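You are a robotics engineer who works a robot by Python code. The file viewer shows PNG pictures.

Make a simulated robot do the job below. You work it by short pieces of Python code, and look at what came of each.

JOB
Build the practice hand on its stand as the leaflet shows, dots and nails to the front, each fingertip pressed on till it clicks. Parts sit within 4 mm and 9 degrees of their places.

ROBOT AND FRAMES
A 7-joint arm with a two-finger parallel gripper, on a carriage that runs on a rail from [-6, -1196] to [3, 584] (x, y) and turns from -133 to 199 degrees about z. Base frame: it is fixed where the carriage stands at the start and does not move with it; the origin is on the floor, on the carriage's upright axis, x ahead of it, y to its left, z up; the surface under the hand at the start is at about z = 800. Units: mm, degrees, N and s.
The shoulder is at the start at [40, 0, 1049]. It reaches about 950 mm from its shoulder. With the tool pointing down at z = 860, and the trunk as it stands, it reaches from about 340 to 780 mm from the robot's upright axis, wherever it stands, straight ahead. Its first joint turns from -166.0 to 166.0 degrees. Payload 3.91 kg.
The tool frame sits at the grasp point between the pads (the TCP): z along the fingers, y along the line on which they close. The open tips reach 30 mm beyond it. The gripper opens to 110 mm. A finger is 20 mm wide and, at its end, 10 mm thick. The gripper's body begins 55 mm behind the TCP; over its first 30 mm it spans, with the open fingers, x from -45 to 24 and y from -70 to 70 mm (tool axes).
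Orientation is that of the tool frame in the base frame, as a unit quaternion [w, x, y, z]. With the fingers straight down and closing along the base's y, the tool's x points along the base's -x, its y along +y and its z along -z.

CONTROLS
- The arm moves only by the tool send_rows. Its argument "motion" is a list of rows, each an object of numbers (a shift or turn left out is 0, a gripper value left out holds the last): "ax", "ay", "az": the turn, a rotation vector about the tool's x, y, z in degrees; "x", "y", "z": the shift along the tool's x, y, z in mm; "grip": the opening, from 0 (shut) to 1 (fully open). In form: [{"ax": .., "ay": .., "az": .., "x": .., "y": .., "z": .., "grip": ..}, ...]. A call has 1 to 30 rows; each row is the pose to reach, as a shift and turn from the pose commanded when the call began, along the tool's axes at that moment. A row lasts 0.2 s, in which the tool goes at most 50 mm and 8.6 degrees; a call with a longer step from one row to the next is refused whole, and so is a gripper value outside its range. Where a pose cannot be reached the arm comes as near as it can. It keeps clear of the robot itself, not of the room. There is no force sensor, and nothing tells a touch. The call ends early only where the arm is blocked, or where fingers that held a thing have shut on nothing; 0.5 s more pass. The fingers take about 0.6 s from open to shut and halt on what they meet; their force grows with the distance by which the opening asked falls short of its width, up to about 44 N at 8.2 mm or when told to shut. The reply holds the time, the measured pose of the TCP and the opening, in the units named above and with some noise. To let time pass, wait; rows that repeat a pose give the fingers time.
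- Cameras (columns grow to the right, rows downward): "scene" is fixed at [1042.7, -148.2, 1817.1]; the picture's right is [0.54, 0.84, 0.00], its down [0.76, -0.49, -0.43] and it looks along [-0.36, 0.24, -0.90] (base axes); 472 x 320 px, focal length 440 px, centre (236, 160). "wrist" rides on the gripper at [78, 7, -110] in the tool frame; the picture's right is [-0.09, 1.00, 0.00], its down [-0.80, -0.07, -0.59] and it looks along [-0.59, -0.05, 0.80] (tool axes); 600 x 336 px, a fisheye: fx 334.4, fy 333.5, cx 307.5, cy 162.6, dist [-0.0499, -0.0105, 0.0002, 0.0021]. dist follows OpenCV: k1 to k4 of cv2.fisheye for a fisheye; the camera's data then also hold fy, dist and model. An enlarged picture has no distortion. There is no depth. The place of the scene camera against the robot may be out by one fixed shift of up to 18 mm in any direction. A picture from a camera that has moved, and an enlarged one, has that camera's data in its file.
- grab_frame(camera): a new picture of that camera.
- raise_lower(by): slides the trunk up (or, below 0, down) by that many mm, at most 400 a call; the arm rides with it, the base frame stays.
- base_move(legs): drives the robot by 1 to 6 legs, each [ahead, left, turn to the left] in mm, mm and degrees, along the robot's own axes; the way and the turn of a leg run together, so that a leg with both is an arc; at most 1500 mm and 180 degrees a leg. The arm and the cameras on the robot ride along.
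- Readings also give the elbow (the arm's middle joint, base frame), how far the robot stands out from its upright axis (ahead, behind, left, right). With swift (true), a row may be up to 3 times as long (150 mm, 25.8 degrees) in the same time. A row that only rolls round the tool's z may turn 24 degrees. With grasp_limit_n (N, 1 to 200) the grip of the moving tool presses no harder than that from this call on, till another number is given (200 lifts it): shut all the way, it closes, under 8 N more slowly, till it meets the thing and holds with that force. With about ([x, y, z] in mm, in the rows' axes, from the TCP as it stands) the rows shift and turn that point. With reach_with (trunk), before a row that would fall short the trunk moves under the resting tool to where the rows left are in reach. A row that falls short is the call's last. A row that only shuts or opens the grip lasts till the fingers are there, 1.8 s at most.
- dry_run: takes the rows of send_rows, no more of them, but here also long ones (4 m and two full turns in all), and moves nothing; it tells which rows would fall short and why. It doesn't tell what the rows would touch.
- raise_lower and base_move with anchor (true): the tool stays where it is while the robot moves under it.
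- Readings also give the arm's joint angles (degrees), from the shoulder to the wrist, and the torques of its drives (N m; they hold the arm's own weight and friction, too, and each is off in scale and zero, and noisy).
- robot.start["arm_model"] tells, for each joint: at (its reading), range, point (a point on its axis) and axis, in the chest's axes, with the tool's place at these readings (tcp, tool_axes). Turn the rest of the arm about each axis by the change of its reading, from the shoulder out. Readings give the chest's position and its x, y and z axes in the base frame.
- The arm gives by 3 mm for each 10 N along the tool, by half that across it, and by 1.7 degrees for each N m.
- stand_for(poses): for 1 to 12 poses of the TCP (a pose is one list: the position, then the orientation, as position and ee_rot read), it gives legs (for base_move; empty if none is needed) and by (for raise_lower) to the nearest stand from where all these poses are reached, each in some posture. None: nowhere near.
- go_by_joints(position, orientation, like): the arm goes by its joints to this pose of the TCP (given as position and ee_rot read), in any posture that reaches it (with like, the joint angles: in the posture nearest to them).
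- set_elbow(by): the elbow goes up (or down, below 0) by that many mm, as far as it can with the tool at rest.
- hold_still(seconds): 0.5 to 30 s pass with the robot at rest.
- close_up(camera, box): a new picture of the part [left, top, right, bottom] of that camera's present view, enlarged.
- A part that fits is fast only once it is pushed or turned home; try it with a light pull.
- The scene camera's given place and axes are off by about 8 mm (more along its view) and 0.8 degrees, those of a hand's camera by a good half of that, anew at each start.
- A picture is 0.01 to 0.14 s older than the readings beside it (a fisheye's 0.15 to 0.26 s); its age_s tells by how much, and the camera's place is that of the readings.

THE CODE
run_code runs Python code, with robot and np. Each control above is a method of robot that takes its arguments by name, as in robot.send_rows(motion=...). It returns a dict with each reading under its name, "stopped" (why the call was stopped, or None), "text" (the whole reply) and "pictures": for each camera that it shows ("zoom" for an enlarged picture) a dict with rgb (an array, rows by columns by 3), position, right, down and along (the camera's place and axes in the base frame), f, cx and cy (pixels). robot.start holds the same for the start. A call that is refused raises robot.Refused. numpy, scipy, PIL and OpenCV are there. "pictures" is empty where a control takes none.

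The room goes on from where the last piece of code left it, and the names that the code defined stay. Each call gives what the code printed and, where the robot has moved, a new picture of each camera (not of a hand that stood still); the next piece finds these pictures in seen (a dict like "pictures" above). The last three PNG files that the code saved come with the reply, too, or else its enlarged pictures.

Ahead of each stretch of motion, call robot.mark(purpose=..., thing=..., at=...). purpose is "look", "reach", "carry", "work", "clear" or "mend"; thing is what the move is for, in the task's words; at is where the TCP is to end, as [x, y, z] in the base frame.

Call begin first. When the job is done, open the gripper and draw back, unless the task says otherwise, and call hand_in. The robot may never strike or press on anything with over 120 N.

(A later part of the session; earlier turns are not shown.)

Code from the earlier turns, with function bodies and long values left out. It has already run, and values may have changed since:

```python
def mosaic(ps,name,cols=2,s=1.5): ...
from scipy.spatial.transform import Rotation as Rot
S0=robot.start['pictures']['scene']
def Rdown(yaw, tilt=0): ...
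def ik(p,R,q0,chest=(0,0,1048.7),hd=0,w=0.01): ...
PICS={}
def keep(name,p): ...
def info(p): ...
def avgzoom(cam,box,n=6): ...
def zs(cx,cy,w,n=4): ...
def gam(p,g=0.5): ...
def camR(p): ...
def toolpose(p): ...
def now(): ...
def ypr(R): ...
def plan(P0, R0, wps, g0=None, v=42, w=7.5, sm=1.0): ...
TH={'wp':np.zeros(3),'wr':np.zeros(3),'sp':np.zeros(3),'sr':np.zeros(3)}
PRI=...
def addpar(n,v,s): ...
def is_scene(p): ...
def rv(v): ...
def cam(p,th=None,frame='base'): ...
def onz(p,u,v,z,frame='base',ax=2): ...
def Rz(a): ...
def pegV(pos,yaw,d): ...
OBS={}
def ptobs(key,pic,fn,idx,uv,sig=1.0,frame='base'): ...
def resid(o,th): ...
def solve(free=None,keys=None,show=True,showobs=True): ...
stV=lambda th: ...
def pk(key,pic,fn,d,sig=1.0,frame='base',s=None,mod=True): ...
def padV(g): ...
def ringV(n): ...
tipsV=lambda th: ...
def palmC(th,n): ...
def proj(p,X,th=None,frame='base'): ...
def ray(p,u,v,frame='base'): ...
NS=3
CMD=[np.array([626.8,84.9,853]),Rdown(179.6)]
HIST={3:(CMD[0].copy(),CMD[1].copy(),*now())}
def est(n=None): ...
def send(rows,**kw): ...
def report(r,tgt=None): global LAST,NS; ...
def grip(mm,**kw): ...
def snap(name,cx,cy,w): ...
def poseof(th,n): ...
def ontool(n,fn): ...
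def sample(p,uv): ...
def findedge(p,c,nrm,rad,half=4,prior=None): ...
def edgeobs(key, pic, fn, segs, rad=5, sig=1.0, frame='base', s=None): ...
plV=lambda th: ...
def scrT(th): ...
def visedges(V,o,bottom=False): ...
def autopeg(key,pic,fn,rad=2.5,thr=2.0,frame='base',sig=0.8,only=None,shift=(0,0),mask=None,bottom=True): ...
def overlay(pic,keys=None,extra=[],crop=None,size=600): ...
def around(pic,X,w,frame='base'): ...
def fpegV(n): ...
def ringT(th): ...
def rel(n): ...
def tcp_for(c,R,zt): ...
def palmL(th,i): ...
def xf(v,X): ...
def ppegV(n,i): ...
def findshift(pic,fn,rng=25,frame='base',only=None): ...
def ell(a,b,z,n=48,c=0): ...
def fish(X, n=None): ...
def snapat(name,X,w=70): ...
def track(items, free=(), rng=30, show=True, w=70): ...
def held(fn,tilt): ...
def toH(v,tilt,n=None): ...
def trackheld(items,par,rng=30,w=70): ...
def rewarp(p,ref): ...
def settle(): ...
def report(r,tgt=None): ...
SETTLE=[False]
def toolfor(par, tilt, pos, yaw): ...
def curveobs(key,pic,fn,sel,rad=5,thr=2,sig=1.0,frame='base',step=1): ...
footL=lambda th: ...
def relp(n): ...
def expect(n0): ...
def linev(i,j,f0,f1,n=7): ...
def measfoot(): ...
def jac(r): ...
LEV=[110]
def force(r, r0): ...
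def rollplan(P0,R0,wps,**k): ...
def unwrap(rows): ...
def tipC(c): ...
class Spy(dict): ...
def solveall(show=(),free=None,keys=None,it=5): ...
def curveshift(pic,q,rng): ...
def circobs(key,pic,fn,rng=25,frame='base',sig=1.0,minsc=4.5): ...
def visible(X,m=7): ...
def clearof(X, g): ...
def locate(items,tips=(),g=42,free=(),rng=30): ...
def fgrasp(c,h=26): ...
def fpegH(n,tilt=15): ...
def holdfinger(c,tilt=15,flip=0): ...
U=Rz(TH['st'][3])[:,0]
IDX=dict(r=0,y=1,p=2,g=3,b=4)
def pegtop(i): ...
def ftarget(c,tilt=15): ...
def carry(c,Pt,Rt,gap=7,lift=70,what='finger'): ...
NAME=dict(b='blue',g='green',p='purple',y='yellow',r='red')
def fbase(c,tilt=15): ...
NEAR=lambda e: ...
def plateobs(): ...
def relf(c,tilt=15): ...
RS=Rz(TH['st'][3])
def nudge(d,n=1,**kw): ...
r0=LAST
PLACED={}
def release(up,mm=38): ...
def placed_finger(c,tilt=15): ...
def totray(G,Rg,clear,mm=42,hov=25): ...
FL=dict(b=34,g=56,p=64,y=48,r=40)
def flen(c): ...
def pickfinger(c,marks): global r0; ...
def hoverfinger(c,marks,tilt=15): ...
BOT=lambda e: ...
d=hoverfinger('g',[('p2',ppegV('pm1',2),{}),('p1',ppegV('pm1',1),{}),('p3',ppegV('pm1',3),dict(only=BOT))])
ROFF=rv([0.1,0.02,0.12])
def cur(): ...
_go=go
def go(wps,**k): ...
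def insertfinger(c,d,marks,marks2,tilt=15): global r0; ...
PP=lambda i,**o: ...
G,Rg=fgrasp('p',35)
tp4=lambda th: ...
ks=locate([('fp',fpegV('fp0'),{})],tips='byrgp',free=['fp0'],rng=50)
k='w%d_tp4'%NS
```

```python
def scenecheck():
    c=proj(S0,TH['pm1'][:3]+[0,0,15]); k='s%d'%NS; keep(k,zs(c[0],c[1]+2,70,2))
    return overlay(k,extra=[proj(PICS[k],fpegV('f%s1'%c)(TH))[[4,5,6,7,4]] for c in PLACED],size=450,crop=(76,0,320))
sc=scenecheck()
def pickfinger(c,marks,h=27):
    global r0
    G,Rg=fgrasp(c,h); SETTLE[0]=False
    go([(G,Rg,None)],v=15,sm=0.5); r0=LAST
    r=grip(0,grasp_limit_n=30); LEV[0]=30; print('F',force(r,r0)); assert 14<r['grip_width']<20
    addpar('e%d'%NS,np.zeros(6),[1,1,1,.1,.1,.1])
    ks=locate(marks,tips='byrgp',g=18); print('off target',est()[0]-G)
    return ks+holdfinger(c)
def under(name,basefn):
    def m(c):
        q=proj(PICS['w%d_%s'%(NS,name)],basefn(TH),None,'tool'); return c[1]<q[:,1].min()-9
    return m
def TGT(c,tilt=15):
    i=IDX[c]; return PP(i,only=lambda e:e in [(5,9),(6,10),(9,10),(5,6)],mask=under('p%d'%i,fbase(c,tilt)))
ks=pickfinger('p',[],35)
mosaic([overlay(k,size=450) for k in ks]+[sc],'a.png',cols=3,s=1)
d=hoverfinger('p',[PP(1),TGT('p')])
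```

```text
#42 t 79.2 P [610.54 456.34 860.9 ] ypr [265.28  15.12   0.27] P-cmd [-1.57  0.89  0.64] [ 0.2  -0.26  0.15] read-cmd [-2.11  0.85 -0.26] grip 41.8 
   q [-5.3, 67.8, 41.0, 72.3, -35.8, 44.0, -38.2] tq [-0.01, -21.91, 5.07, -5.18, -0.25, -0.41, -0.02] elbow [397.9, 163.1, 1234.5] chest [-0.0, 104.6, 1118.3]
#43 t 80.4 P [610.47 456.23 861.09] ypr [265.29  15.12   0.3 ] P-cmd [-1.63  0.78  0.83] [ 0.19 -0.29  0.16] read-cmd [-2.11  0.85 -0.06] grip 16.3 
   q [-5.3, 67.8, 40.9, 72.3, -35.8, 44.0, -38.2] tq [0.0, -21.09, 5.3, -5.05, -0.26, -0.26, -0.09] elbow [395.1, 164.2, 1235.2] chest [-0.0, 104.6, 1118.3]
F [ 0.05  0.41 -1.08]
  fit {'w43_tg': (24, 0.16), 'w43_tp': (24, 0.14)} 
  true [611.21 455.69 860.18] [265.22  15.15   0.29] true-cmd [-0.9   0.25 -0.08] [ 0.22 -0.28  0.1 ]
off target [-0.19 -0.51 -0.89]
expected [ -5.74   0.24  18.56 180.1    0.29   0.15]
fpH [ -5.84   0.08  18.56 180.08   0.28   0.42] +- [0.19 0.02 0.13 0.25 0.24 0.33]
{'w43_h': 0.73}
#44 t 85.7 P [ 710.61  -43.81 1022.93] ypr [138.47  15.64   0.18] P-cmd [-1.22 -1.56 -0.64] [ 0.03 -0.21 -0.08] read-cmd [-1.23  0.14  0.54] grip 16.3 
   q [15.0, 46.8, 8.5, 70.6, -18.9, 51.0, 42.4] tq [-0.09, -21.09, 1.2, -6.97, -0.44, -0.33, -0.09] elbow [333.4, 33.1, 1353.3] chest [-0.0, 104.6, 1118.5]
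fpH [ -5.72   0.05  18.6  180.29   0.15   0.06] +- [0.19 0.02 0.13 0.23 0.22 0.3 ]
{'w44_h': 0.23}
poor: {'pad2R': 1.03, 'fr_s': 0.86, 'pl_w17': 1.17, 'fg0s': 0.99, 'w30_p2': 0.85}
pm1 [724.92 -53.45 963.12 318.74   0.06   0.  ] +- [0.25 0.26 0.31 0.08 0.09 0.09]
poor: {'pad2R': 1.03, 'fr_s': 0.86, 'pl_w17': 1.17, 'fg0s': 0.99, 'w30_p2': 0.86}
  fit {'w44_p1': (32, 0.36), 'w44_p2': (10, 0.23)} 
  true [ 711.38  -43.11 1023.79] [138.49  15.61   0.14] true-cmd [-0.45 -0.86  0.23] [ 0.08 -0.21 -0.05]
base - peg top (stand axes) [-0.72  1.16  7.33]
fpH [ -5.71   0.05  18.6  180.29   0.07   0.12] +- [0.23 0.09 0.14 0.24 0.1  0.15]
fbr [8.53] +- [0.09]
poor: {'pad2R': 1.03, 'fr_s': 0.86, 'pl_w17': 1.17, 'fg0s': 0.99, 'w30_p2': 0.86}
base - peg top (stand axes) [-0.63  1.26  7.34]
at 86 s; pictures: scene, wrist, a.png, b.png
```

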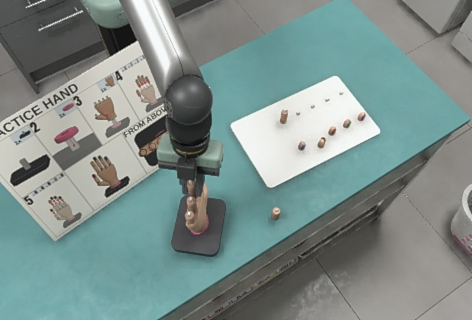

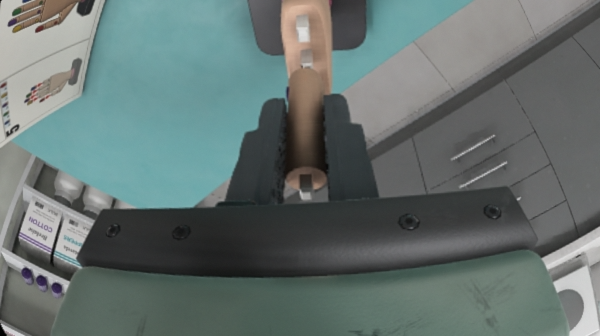

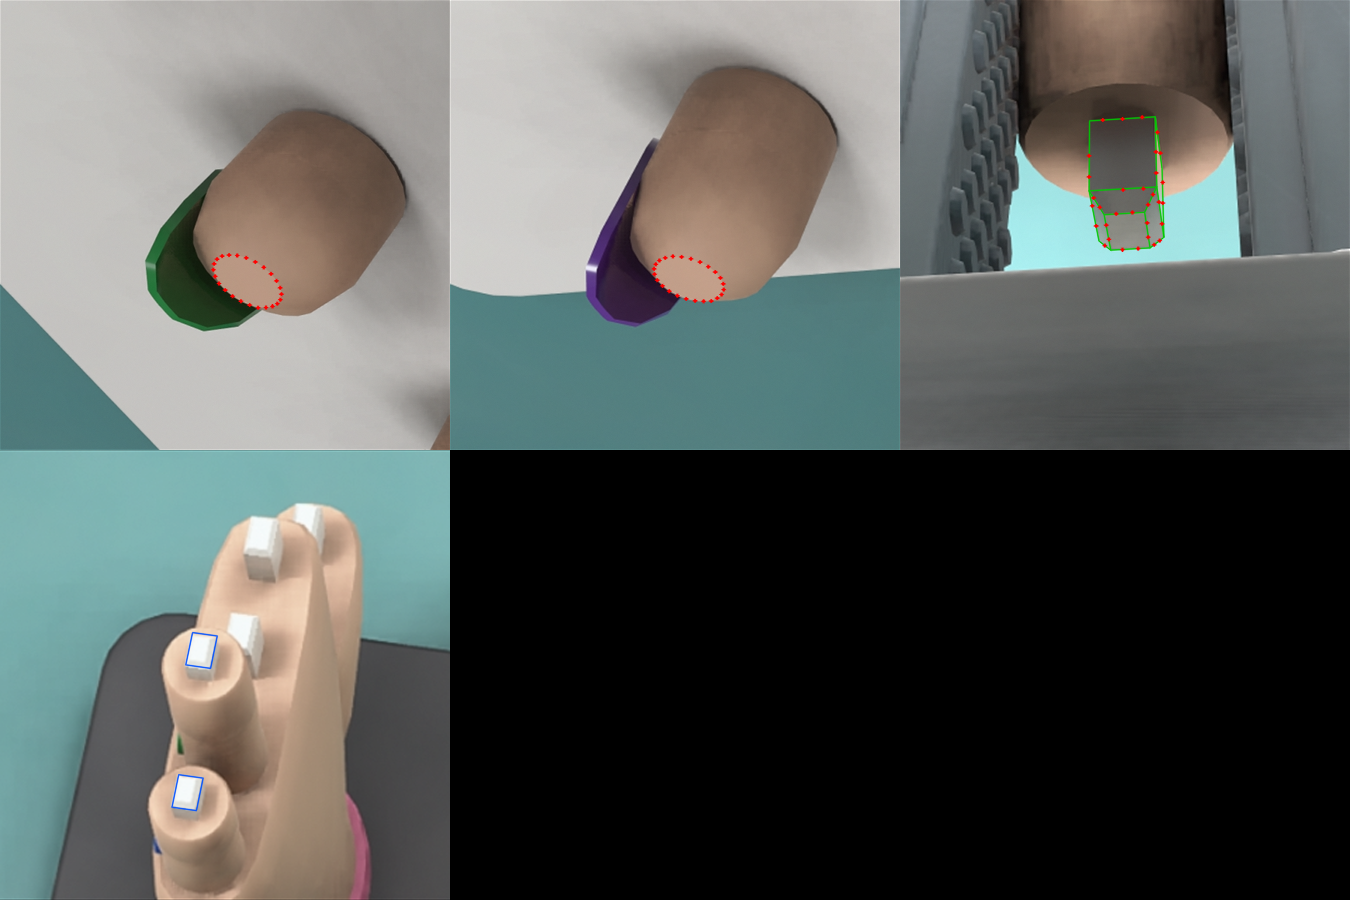

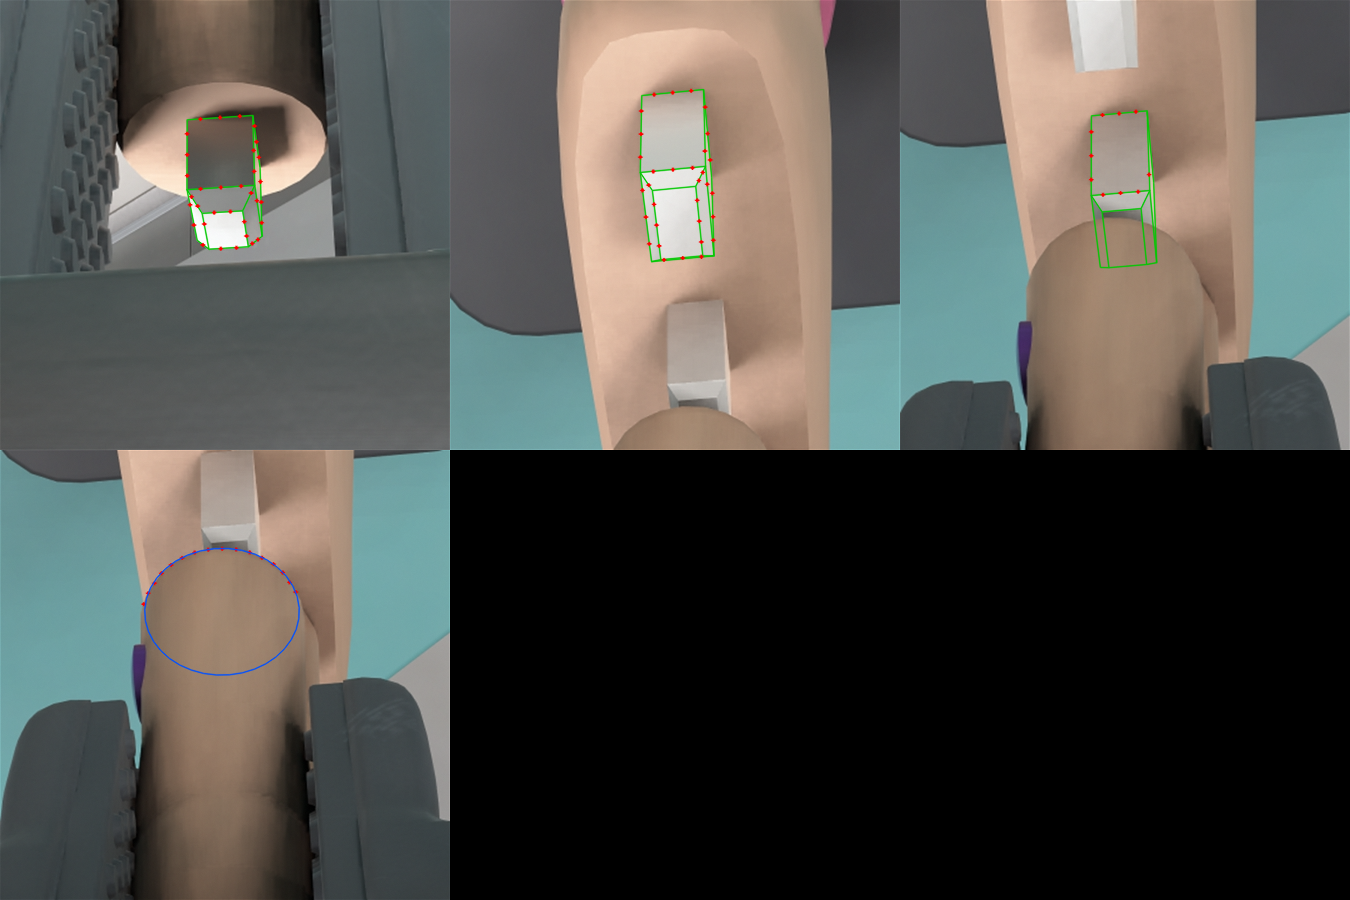

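```python
insertfinger('p',d,[PP(1),TGT('p')],[PP(1)])
```

```text
#45 t 86.9 P [ 711.39  -41.4  1019.7 ] ypr [138.56  15.63   0.2 ] P-cmd [-0.73 -0.31  1.28] [ 0.02 -0.18  0.01] read-cmd [-0.12  0.49  2.18] grip 16.3 
   q [14.8, 47.2, 8.4, 70.7, -18.9, 50.6, 42.6] tq [-0.16, -20.74, 1.18, -6.82, -0.45, -0.25, -0.07] elbow [337.0, 31.3, 1348.5] chest [-0.0, 104.6, 1118.5]
  fit {'w45_p1': (33, 0.48), 'w45_p2': (8, 0.25)} 
  true [ 711.86  -42.08 1019.35] [138.55  15.64   0.16] true-cmd [-0.26 -0.99  0.92] [ 0.04 -0.22  0.01]
base - peg top (stand axes) [-0.35  0.19  2.89]
#46 t 87.8 P [ 711.02  -42.59 1011.12] ypr [138.47  15.64   0.17] P-cmd [-0.98 -1.81  0.09] [ 0.03 -0.21 -0.07] read-cmd [ 0.39 -0.13 -1.23] grip 16.3 
   q [14.7, 47.6, 8.2, 71.3, -19.1, 49.6, 42.9] tq [0.26, -20.72, 1.5, -7.07, -0.39, -0.26, -0.19] elbow [339.0, 33.4, 1344.4] chest [-0.0, 104.6, 1118.5]
F [-0.5  -0.14 -0.07]
#47 t 88.6 P [ 710.13  -41.18 1000.51] ypr [138.51  15.69   0.17] P-cmd [-1.82 -0.39  3.48] [ 0.01 -0.25 -0.03] read-cmd [-0.85  0.98  3.47] grip 16.3 
   q [14.5, 48.3, 7.9, 71.9, -19.2, 48.2, 43.3] tq [-0.12, -16.55, 0.95, -5.38, -0.24, -0.12, -0.1] elbow [337.7, 31.5, 1344.4] chest [-0.4, 104.7, 1118.6]
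F [-1.83 -0.84 -6.34]
fpH [ -5.73   0.03  18.59 180.31   0.13   0.1 ] +- [0.19 0.02 0.13 0.24 0.22 0.31]
{'w47_h': 0.24}
  fit {'w47_p1': (34, 0.19)} 
  true [ 711.29  -41.93 1000.55] [138.48  15.64   0.08] true-cmd [-0.67 -1.14  3.52] [ 0.1  -0.27 -0.07]
base - peg top (stand axes) [  0.14   0.3  -15.91]
at 89 s; pictures: scene, wrist, a.png
```

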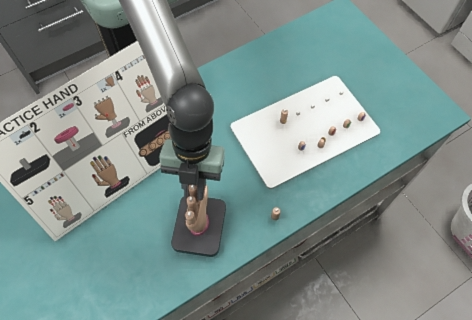

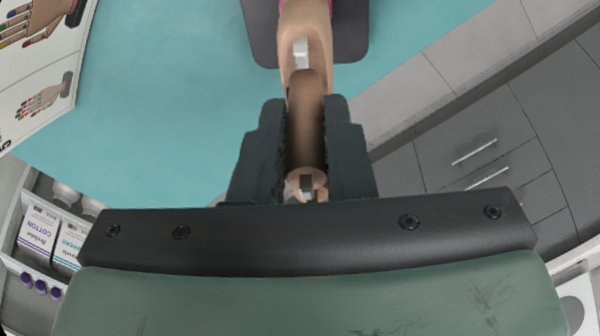

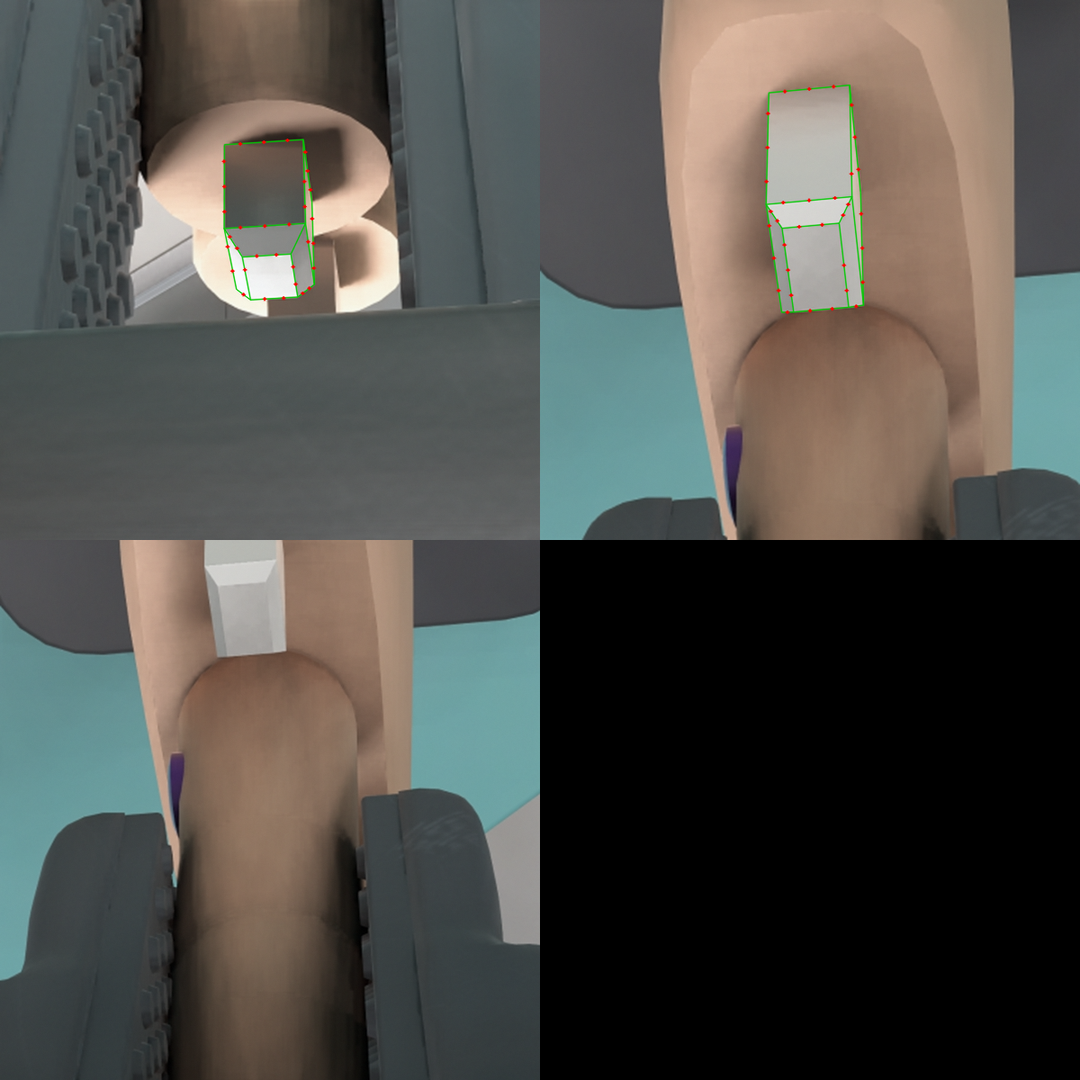

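```python
def plateobs():
    n=NS; ks=[]
    for nm,cx in (('pl',262),('pr',350)):
        snap(nm,cx,50,100); k='w%d_%s'%(n,nm)
        segs=[(0,1,.4,.85),(1,2,.17,.25)] if nm=='pl' else [(3,2,.4,.85),(2,1,.17,.25)]
        for j,(a,b,f0,f1) in enumerate(segs):
            if curveobs(k+str(j),k,linev(a,b,f0,f1,10 if j==0 else 4),lambda i,c:1,rad=20,thr=12,sig=1.5): ks.append(k+str(j))
            else: OBS.pop(k+str(j))
    return ks
kk=plateobs(); print({k:resid(OBS[k],TH).round(1).tolist() for k in kk}); solveall(['pm1','e47','pl']); print({k:resid(OBS[k],TH).round(1).tolist() for k in kk})
ov=[overlay('w47_pl',size=450),overlay('w47_pr',size=450)]
placed_finger('p')
robot.mark(purpose='clear',thing='purple finger',at=(est()[0]+[0,0,60]).round(1).tolist())
release(2.8)
G,Rg=fgrasp('y',27)
robot.mark(purpose='reach',thing='yellow finger',at=G.round(1).tolist())
totray(G,Rg,TH['fp1'][2])
ks=locate([('fy',fpegV('fy0'),{})],tips='byrgp',free=['fy0'],rng=50)
mosaic(ov+[overlay(q,size=450) for q in ks]+[scenecheck()],'a.png',cols=3,s=1)
```

```text
{'w47_pl0': [0.2, 0.3, 0.2, 0.2, 0.2, 0.2, 0.2, 0.2, 0.2], 'w47_pl1': [0.3, 0.3], 'w47_pr0': [-1.0, -1.0, -1.0, -0.8, -0.7, -0.8, -1.0], 'w47_pr1': [-0.5, -0.5, -0.5]}
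pm1 [724.84 -53.41 963.04 318.74   0.03  -0.02] +- [0.24 0.25 0.29 0.08 0.07 0.08]
e47 [ 1.14 -0.77 -0.19  0.09  0.   -0.04] +- [0.27 0.26 0.3  0.07 0.08 0.12]
pl [67.64 54.59 -0.84] +- [0.14 0.09 0.21]
poor: {'pad2R': 1.04, 'fr_s': 0.87, 'pl_w17': 1.17, 'fg0s': 0.99, 'w30_p2': 0.85}
{'w47_pl0': [0.1, 0.3, 0.1, 0.1, 0.1, 0.1, 0.1, 0.1, 0.1], 'w47_pl1': [-0.1, -0.1], 'w47_pr0': [-0.2, -0.3, -0.3, -0.1, 0.0, -0.1, -0.3], 'w47_pr1': [-0.0, -0.0, -0.0]}
top of p [ 715.4   -45.59 1018.98] above palm 63.947111695839226
#48 t 89.8 P [710.28 -41.03 999.91] ypr [138.55  15.31   0.15] P-cmd [-1.69 -0.25  0.08] [0.27 0.02 0.01] read-cmd [-0.67  0.88  0.47] grip 38.5 
   q [14.7, 48.5, 8.1, 71.4, -18.9, 48.9, 42.9] tq [0.24, -21.02, 1.33, -6.81, -0.44, -0.39, -0.08] elbow [338.9, 31.5, 1342.4] chest [-0.1, 104.7, 1118.4]
#49 t 94.9 P [596.09 274.13 879.34] ypr [265.02  14.79  -0.18] P-cmd [-1.77  0.34  2.08] [-0.09  0.22 -0.11] read-cmd [-1.76  0.32  0.84] grip 42.1 
   q [16.9, 58.9, 42.8, 92.5, -35.1, 38.7, -49.0] tq [-0.02, -19.13, 5.58, -4.12, -0.17, -0.29, -0.11] elbow [373.8, 32.0, 1291.0] chest [1.5, 104.0, 1120.4]
poor: {'pad2R': 1.03, 'fr_s': 0.87, 'pl_w17': 1.17, 'fg0s': 0.99, 'w30_p2': 0.85}
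fy0 [596.86 277.76 863.14  85.45] +- [0.28 0.29 0.32 0.14]
poor: {'pad2R': 1.03, 'fr_s': 0.87, 'pl_w17': 1.17, 'fg0s': 0.99, 'w30_p2': 0.85}
  fit {'w49_fy': (32, 0.33), 'w49_tb': (24, 0.25), 'w49_ty': (24, 0.32)} 
  true [596.52 273.74 877.54] [265.11  14.84  -0.23] true-cmd [-1.34 -0.04  0.28] [-0.04  0.26 -0.02]
at 95 s; pictures: scene, wrist, a.png
```

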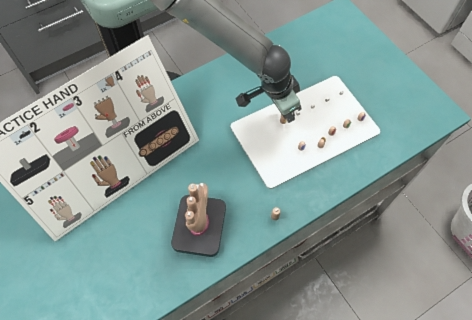

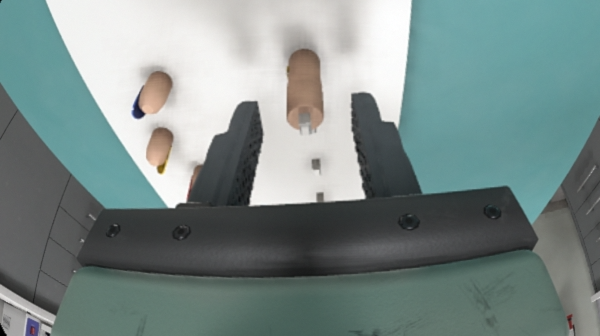

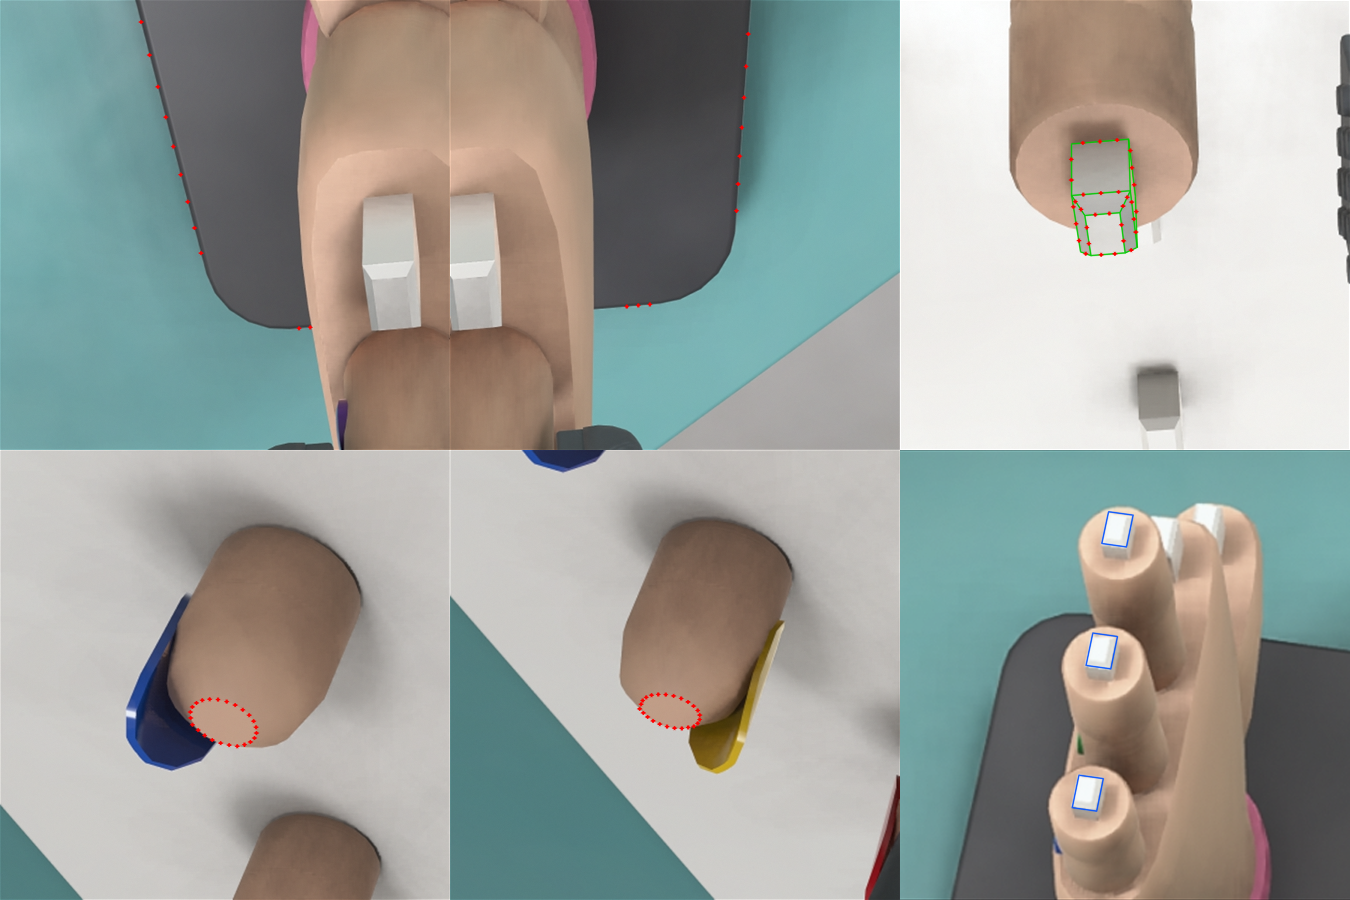

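```python
def locate(items,tips=(),g=42,free=(),rng=30,plate=None):
    n=NS; keys=[]; fr=['e%d'%n]; PRI[fr[0]]=(np.zeros(6),np.array([1,1,1,.1,.1,.1]))
    if plate is None: plate=est()[0][1]<60
    if plate:
        TH[fr[0]]=np.zeros(6); keys+=plateobs()
        if keys: solve(fr,keys,False,False); rng=min(rng,12) if len(keys)>2 else rng
    for name,fn,o in items:
        snapat(name,fn(TH)[:8].mean(0)); k='w%d_%s'%(n,name)
        sh=findshift(k,fn,rng,only=o.get('only'))
        if autopeg(k,k,fn,shift=sh,**o): keys.append(k); solve(fr,keys,False,False)
    for c in tips:
        X=np.r_[TH['t'+c],TH['tipz']]
        if clearof(X,g):
            snapat('t'+c,X-[0,0,5]); k='w%d_t%s'%(n,c)
            if circobs(k,k,tipC(c),sig=1.5): keys.append(k)
    solveall(it=3) if free else solve(fr,keys,False,False)
    for name,fn,o in items: k='w%d_%s'%(n,name); autopeg(k,k,fn,shift=findshift(k,fn,3,only=o.get('only')),**o)
    keys=[k for k in keys if k in OBS]; solveall(show=free,it=3) if free else solve(fr,keys,False,False)
    P,R=est(); print('  fit',{k:(len(OBS[k]['uv']),round(float(np.sqrt(np.mean(resid(OBS[k],TH)**2))),2)) for k in keys},'\n  true',P,ypr(R),'true-cmd',P-HIST[n][0],Rot.from_matrix(R@HIST[n][1].T).as_rotvec(degrees=True))
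    return list(dict.fromkeys(OBS[k]['pic'] for k in keys))
ks=pickfinger('y',[],27)
mosaic([overlay(k,size=450) for k in ks],'a.png',cols=3,s=1)
d=hoverfinger('y',[TGT('y')])
```

```text
#50 t 95.9 P [596.47 272.39 854.71] ypr [265.04  14.83  -0.17] P-cmd [-1.31 -0.22  1.53] [-0.05  0.21 -0.09] read-cmd [-1.18  0.9  -0.18] grip 42.1 
   q [16.6, 61.6, 42.2, 92.0, -37.7, 37.3, -47.9] tq [0.05, -19.3, 5.68, -4.17, -0.19, -0.29, -0.11] elbow [379.3, 30.5, 1272.8] chest [0.6, 103.7, 1120.6]
#51 t 97.0 P [596.64 273.84 854.27] ypr [265.08  14.8   -0.08] P-cmd [-1.15  1.24  1.09] [-0.09  0.12 -0.05] read-cmd [-1.68  1.1  -0.18] grip 17.0 
   q [16.6, 61.5, 42.2, 92.1, -37.7, 37.2, -47.8] tq [-0.1, -19.1, 5.66, -4.5, -0.24, -0.28, -0.09] elbow [378.2, 33.1, 1276.3] chest [0.5, 103.6, 1120.6]
F [ 0.81  0.42 -0.76]
  fit {'w51_tb': (23, 0.31)} 
  true [596.3  273.46 853.34] [265.07  14.8   -0.1 ] true-cmd [-1.49  0.85  0.16] [-0.09  0.14 -0.06]
off target [-0.14  0.85 -0.12]
expected [ -4.31   0.18   9.82 180.38  -0.1   -0.2 ]
fyH [ -4.27  -0.05   9.84 180.49  -0.15  -0.14] +- [0.18 0.02 0.13 0.25 0.24 0.36]
{'w51_h': 0.27}
#52 t 102.3 P [ 693.49  -27.53 1016.77] ypr [138.04  15.19  -0.16] P-cmd [-2.94  1.02  1.11] [-0.12 -0.24 -0.1 ] read-cmd [-2.63  0.85  1.14] grip 17.0 
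   q [13.7, 44.3, 7.4, 76.6, -18.1, 47.9, 44.2] tq [0.36, -20.34, 1.35, -6.83, -0.47, -0.3, -0.1] elbow [325.1, 43.2, 1365.8] chest [0.5, 103.6, 1120.7]
fyH [ -4.24  -0.02   9.83 180.45   0.    -0.2 ] +- [0.17 0.02 0.13 0.23 0.21 0.31]
{'w52_h': 0.24}
poor: {'pad2R': 1.03, 'fr_s': 0.87, 'pl_w17': 1.17, 'fg0s': 0.99, 'w30_p2': 0.85}
pm1 [724.82 -53.35 963.14 318.74   0.03  -0.02] +- [0.24 0.24 0.28 0.08 0.07 0.08]
poor: {'pad2R': 1.04, 'fr_s': 0.87, 'pl_w17': 1.17, 'fg0s': 0.99, 'w30_p2': 0.85, 'w52_p1': 1.41}
  fit {'w52_pl0': (9, 0.05), 'w52_pl1': (3, 0.18), 'w52_pr0': (8, 0.07), 'w52_pr1': (3, 0.09), 'w52_p1': (10, 1.41)} 
  true [ 693.77  -28.4  1016.32] [138.03  15.23  -0.12] true-cmd [-2.67  0.15  0.66] [-0.17 -0.24 -0.1 ]
base - peg top (stand axes) [0.63 1.65 7.03]
fyH [ -4.23  -0.03   9.83 180.45  -0.09  -0.17] +- [0.21 0.09 0.14 0.23 0.11 0.17]
fbr [8.54] +- [0.08]
poor: {'pad2R': 1.04, 'fr_s': 0.87, 'pl_w17': 1.17, 'fg0s': 0.99, 'w30_p2': 0.85, 'w52_p1': 1.41}
base - peg top (stand axes) [0.67 1.74 7.04]
at 102 s; pictures: scene, wrist, a.png, b.png
```

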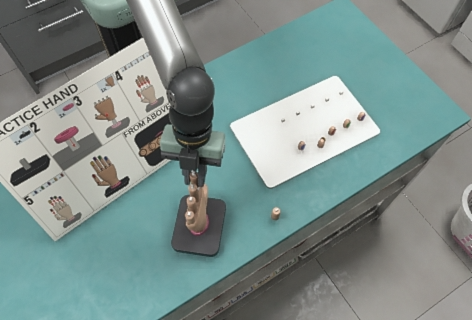

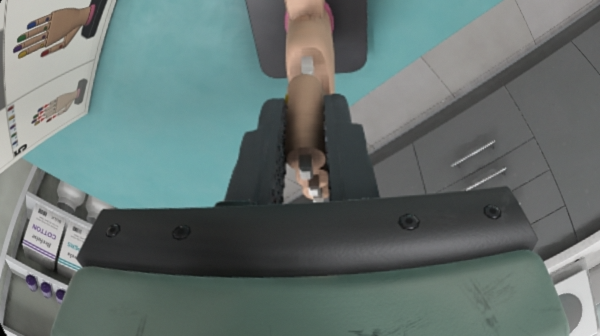

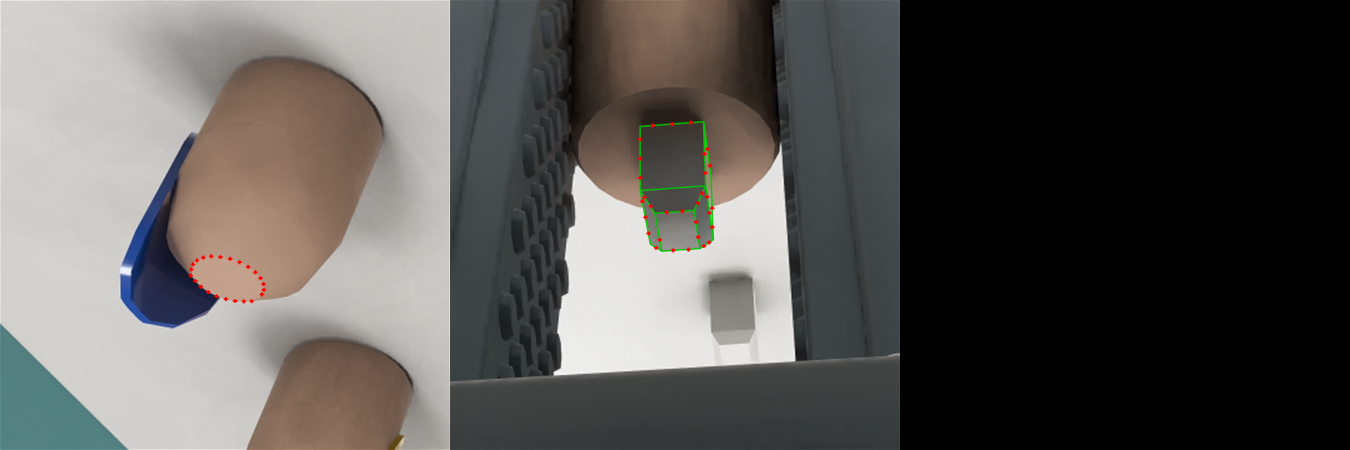

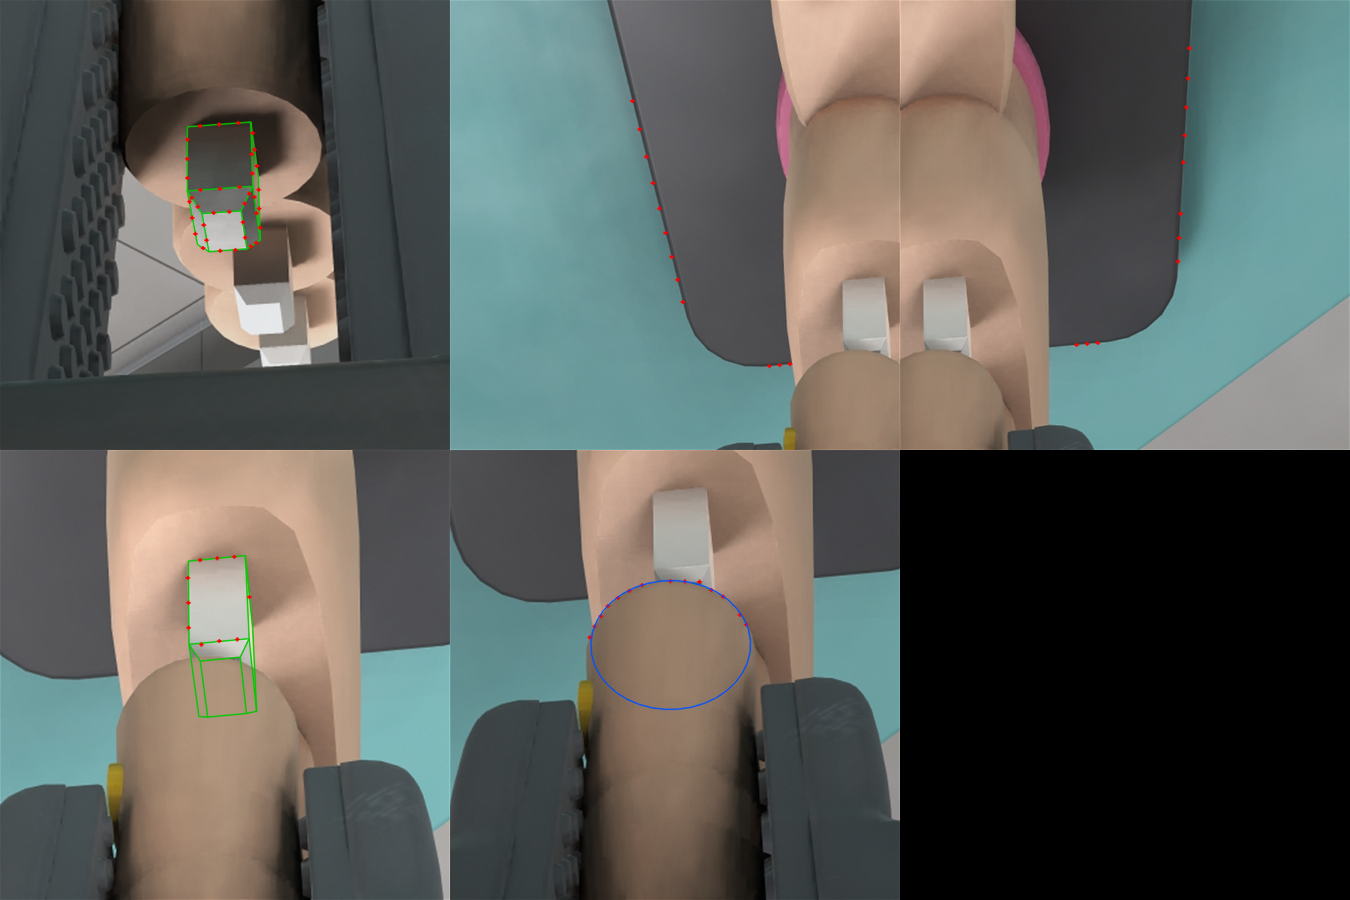

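```python
insertfinger('y',d,[TGT('y')],[])
```

```text
#53 t 103.7 P [ 695.99  -24.98 1011.33] ypr [138.1   15.12  -0.16] P-cmd [-1.82  2.82  0.52] [-0.07 -0.18 -0.04] read-cmd [-3.01  1.8   1.09] grip 17.0 
   q [13.4, 44.9, 7.3, 76.2, -18.2, 47.6, 44.4] tq [-0.04, -20.11, 1.54, -6.79, -0.43, -0.28, -0.11] elbow [330.1, 42.2, 1360.1] chest [0.5, 103.6, 1120.7]
  fit {'w53_pl0': (9, 0.05), 'w53_pl1': (2, 0.19), 'w53_pr0': (7, 0.17), 'w53_pr1': (3, 0.15), 'w53_p1': (7, 0.24)} 
  true [ 696.    -26.82 1011.45] [138.07  15.2   -0.09] true-cmd [-1.82  0.98  0.64] [-0.17 -0.2  -0.07]
base - peg top (stand axes) [ 0.06 -0.9   2.17]
#54 t 104.5 P [ 694.48  -28.14 1005.08] ypr [138.15  15.14  -0.16] P-cmd [-3.01  0.1   0.93] [-0.08 -0.2   0.01] read-cmd [-1.88  0.95  0.46] grip 17.0 
   q [13.5, 45.4, 7.1, 76.5, -18.2, 46.8, 44.4] tq [-0.2, -20.78, 0.95, -6.56, -0.48, -0.38, -0.08] elbow [329.7, 43.2, 1359.5] chest [0.4, 103.6, 1120.7]
F [0.75 0.74 1.06]
#55 t 105.3 P [694.82 -27.7  992.75] ypr [138.08  15.23  -0.09] P-cmd [-2.62  0.5   2.61] [-0.2  -0.22 -0.06] read-cmd [-2.24  1.2   3.16] grip 17.0 
   q [13.2, 46.3, 6.7, 76.8, -18.4, 45.7, 44.9] tq [0.25, -17.31, 0.8, -5.71, -0.45, -0.39, -0.06] elbow [336.3, 42.3, 1354.3] chest [0.2, 103.8, 1120.8]
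F [-1.7  -0.1  -4.52]
fyH [ -4.21  -0.03   9.86 180.53  -0.01  -0.27] +- [0.18 0.02 0.13 0.23 0.22 0.31]
{'w55_h': 0.3}
  fit {'w55_pl0': (9, 0.09), 'w55_pl1': (1, 0.11), 'w55_pr0': (9, 0.16), 'w55_pr1': (3, 0.01)} 
  true [695.59 -27.36 992.83] [138.07  15.25  -0.11] true-cmd [-1.84  0.84  2.68] [-0.19 -0.24 -0.06]
base - peg top (stand axes) [ -0.1   -0.33 -16.42]
at 106 s; pictures: scene, wrist, a.png
```

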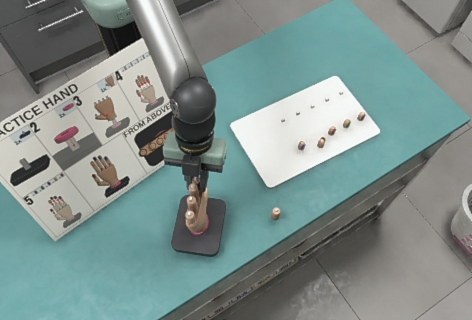

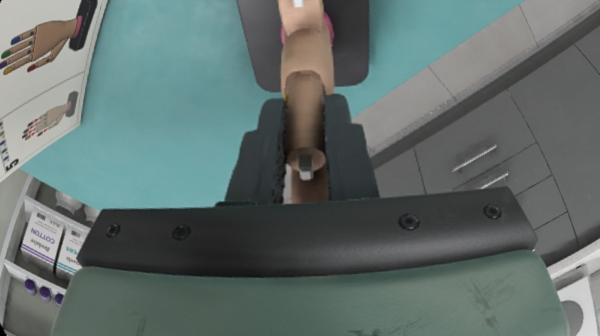

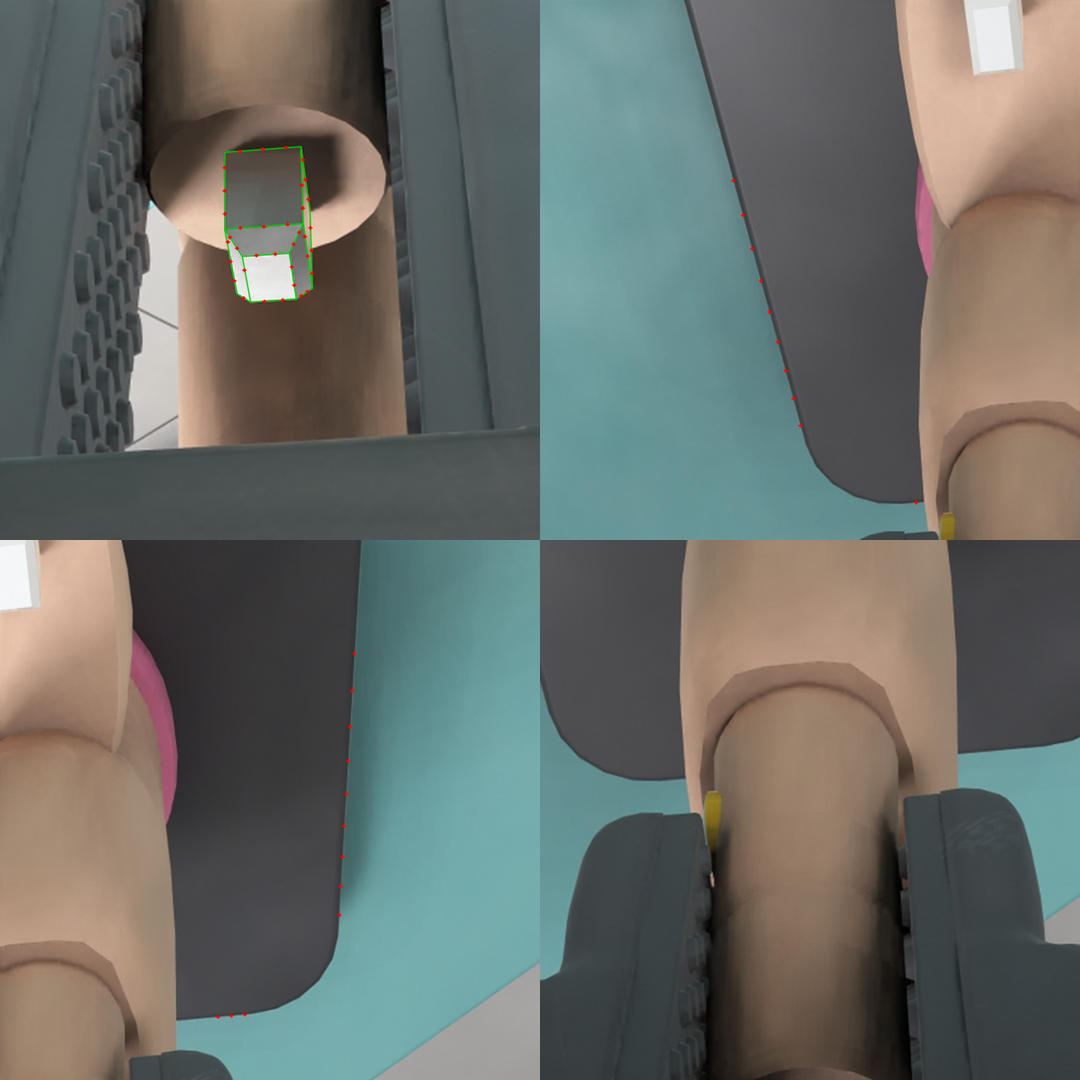

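```python
placed_finger('y')
def tri_tool(obs):
    A=np.zeros((3,3));b=np.zeros(3)
    for pic,n,u,v,s in obs:
        o,d=ray(PICS[pic],u/s,v/s); P,R=est(n); o=R.T@(o-P); d=R.T@d; M=np.eye(3)-np.outer(d,d); A+=M; b+=M@o
    return np.linalg.solve(A,b)
print('box corner -y',tri_tool([('s1_grip',1,296,320,1.5),('s6',6,168,177,1.5),('s5_ring',5,400,322,1.5)]),' +y',tri_tool([('s1_grip',1,383,277,1.5),('s6',6,347,197,1.5),('s5_ring',5,576,228,1.5)]))
# palm outline on the thumb side, from the wrist picture while it was held
v=TH['pmH']; RO=Rz(v[3])@rv([v[4],v[5],0]); M=Rdown(0,15); prof=[]
for u_,v_ in [(100,380),(110,345),(150,265),(198,197),(250,140)]:
    o,d_=ray(PICS['w17_all'],u_/1.2,v_/1.2,'tool'); o=RO.T@(M@o-v[:3]); d_=RO.T@M@d_; prof.append((o-d_*o[1]/d_[1]).round(1))
print(prof)
pts=[]
for z,w,t in [(947,45,10),(941,46.3,12),(930,45,13),(920,43,13),(910,41,14),(900,38,14),(890,35,15)]:
    a=np.linspace(-np.pi/2,np.pi/2,41); pts+=list(np.c_[w*np.abs(np.cos(a))**.5,t*np.sign(a)*np.abs(np.sin(a))**.5,z+0*a])
for u_,L in [(34.5,48),(11.5,64),(-11.5,56)]:
    for z in np.arange(947,947+L+1,2): pts+=list(ell(9,9,z,16,u_))
    pts+=list(ell(4,3,947+L+8,16,u_))
HANDP=np.array(pts)@RS.T+np.r_[TH['pm1'][:2],0]
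def clearance(P,R,g,pts=None):
    X=((HANDP if pts is None else pts)-P)@R; out=[]
    for lo,hi in [([-10,g/2,8],[10,g/2+10.5,30]),([-10,g/2,-55],[10,g/2+16,10]),([-24,0,-120],[24,72,-55]),([-62,0,-100],[-20,20,-58])]:
        Y=X.copy(); Y[:,1]=abs(Y[:,1]); out.append(np.linalg.norm(np.maximum(0,np.maximum(lo-Y,Y-hi)),axis=1).min().round(1))
    return np.array(out)
q0=np.array(LAST['joint angles']); ch=LAST['chest position']; dyaw=TH['pm1'][3]-(TH['fr0'][3]+180); print(TH['fr0'],dyaw)
for phi,tl in [(110,25),(113,25),(116,25),(113,30),(116,20),(120,20)]:
    Rg=Rdown(phi,tl); G=tcp_for(TH['fr0'][:3]+[0,0,32-48],Rg,20); q,e=ik(G,Rg,q0,ch,.32)
    Rt=Rdown(phi+dyaw,tl); Pt=tcp_for(pegtop(0)+[0,0,32-16],Rt,20)
    print(phi,tl,'q',q.round(),round(e,2),'seated',clearance(Pt,Rt,17),'open',clearance(Pt,Rt,24),'hover',clearance(Pt+[0,0,22],Rt,17))
```

```text
top of y [ 698.71  -30.14 1002.71] above palm 47.57891231734288
box corner -y [-45.66 -15.36 -62.54]  +y [-45.49  14.58 -62.  ]
[array([-48.9,   0. , -32.1]), array([-48.8,  -0. , -41.9]), array([-44.5,   0. , -66.8]), array([-36.6,   0. , -91.7]), array([ -25.8,    0. , -115.6])]
[799.57 111.02 847.28  80.07] 58.67421678604103
110 25 q [ -8.  84.  -4.  26. -22.  66.  87.] 0.01 seated [ 4.4  9.3 26.7 11.2] open [ 4.4  9.3 26.7 11.2] hover [ 1.7 11.8 35.6 27.1]
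113 25 q [ -8.  82.  -4.  31. -22.  63.  85.] 0.01 seated [ 3.6  8.5 25.9 10.9] open [ 3.6  8.5 25.9 10.9] hover [ 1.  11.1 35.  26.6]
116 25 q [ -8.  80.  -5.  35. -22.  59.  83.] 0.01 seated [ 2.7  7.6 25.  10.5] open [ 2.7  7.6 25.  10.5] hover [ 0.2 10.2 34.2 26.3]
113 30 q [-11.  81.  -8.  34. -25.  61.  89.] 0.01 seated [ 3.1  9.7 32.6 15.9] open [ 3.1  9.7 32.6 15.9] hover [ 0.5 12.2 39.9 33.8]
116 20 q [ -6.  81.  -1.  31. -20.  63.  79.] 0.01 seated [ 3.1  6.4 18.3  6.1] open [ 3.1  6.4 18.3  6.1] hover [ 0.6  9.1 28.7 20.2]
120 20 q [ -6.  79.  -1.  35. -20.  59.  75.] 0.01 seated [ 2.   5.1 17.   5.7] open [ 1.8  5.1 17.   5.7] hover [ 0.   7.7 27.8 20.7]
at 106 s; pictures: none, as the robot has not moved
```

```python
phi,tl=111,25
def rgrasp():
    Rg=Rdown(phi,tl); return tcp_for(TH['fr0'][:3]+[0,0,16-48],Rg,33),Rg
G,Rg=rgrasp(); Rt=Rdown(phi+dyaw,tl); Pt=tcp_for(pegtop(0)+[0,0,0],Rt,33)
print(ik(G,Rg,q0,ch,.32),[clearance(Pt+[0,0,z],Rt,g) for z,g in [(0,17),(0,32),(22,17),(35,32),(50,32)]])
robot.mark(purpose='clear',thing='yellow finger',at=(est()[0]+[0,0,60]).round(1).tolist())
release(2.0)
robot.mark(purpose='reach',thing='red thumb',at=G.round(1).tolist())
P0,R0=cur()
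wp=[(P0+U*6+[0,0,62],R0,None,35),([745,70,1035],Rdown(125,20),None),(G+[-12,5,95],Rg,None),(G+[0,0,25],Rg,None,35)]
SETTLE[0]=True
if go(wp,sm=0.8,dry=True):
    go(wp,sm=0.8,grip=42,gfrom=4)
    ks=locate([('fr',fpegV('fr0'),{})],free=['fr0'],rng=50)
    mosaic([overlay(q) for q in ks]+[snap('all',308,110,220)],'a.png',s=1)
```

```text
(array([ -8.66,  83.18,  -4.31,  28.5 , -22.39,  64.52,  86.73]), np.float64(0.008502179047101871)) [array([ 8.8, 14.3, 31.8,  9.6]), array([ 8.8, 14.3, 31.8,  9.6]), array([ 6.1, 15.3, 37.6, 28.5]), array([ 6.4, 17.2, 44.6, 36.9]), array([ 8.8, 17.2, 54.5, 49.2])]
#56 t 106.5 P [696.7  -26.69 992.67] ypr [138.02  14.74   0.  ] P-cmd [-0.75  1.52  0.53] [ 0.06  0.21 -0.12] read-cmd [-1.34  2.31  1.26] grip 37.9 
   q [13.3, 46.6, 6.9, 76.4, -18.2, 46.2, 44.6] tq [0.17, -20.57, 1.1, -6.51, -0.47, -0.37, -0.07] elbow [335.1, 41.2, 1353.2] chest [0.4, 103.7, 1120.7]
11 every row is in reach
#57 t 109.8 P [797.67 124.28 869.54] ypr [110.86  24.95  -0.27] P-cmd [0.89 1.51 0.27] [ 0.24 -0.22 -0.02] read-cmd [ 0.72  2.23 -0.27] grip 41.8 
   q [-8.9, 81.2, -5.1, 28.4, -21.1, 66.2, 85.8] tq [0.11, -24.79, -0.14, -7.05, -0.67, -0.12, -0.11] elbow [414.7, 163.3, 1138.7] chest [0.5, 103.6, 1120.7]
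poor: {'pad2R': 1.04, 'fr_s': 0.87, 'pl_w17': 1.17, 'fg0s': 0.99, 'w27_p4': 0.81, 'w30_p2': 0.85, 'w52_p1': 1.41}
fr0 [799.53 111.04 847.29  80.01] +- [0.25 0.22 0.3  0.27]
poor: {'pad2R': 1.04, 'fr_s': 0.87, 'pl_w17': 1.17, 'fg0s': 0.99, 'w27_p4': 0.81, 'w30_p2': 0.85, 'w52_p1': 1.41}
  fit {'w57_fr': (27, 0.34)} 
  true [797.75 124.59 869.17] [110.87  24.95  -0.28] true-cmd [ 0.98  1.82 -0.1 ] [ 0.25 -0.22 -0.01]
at 110 s; pictures: scene, wrist, a.png
```

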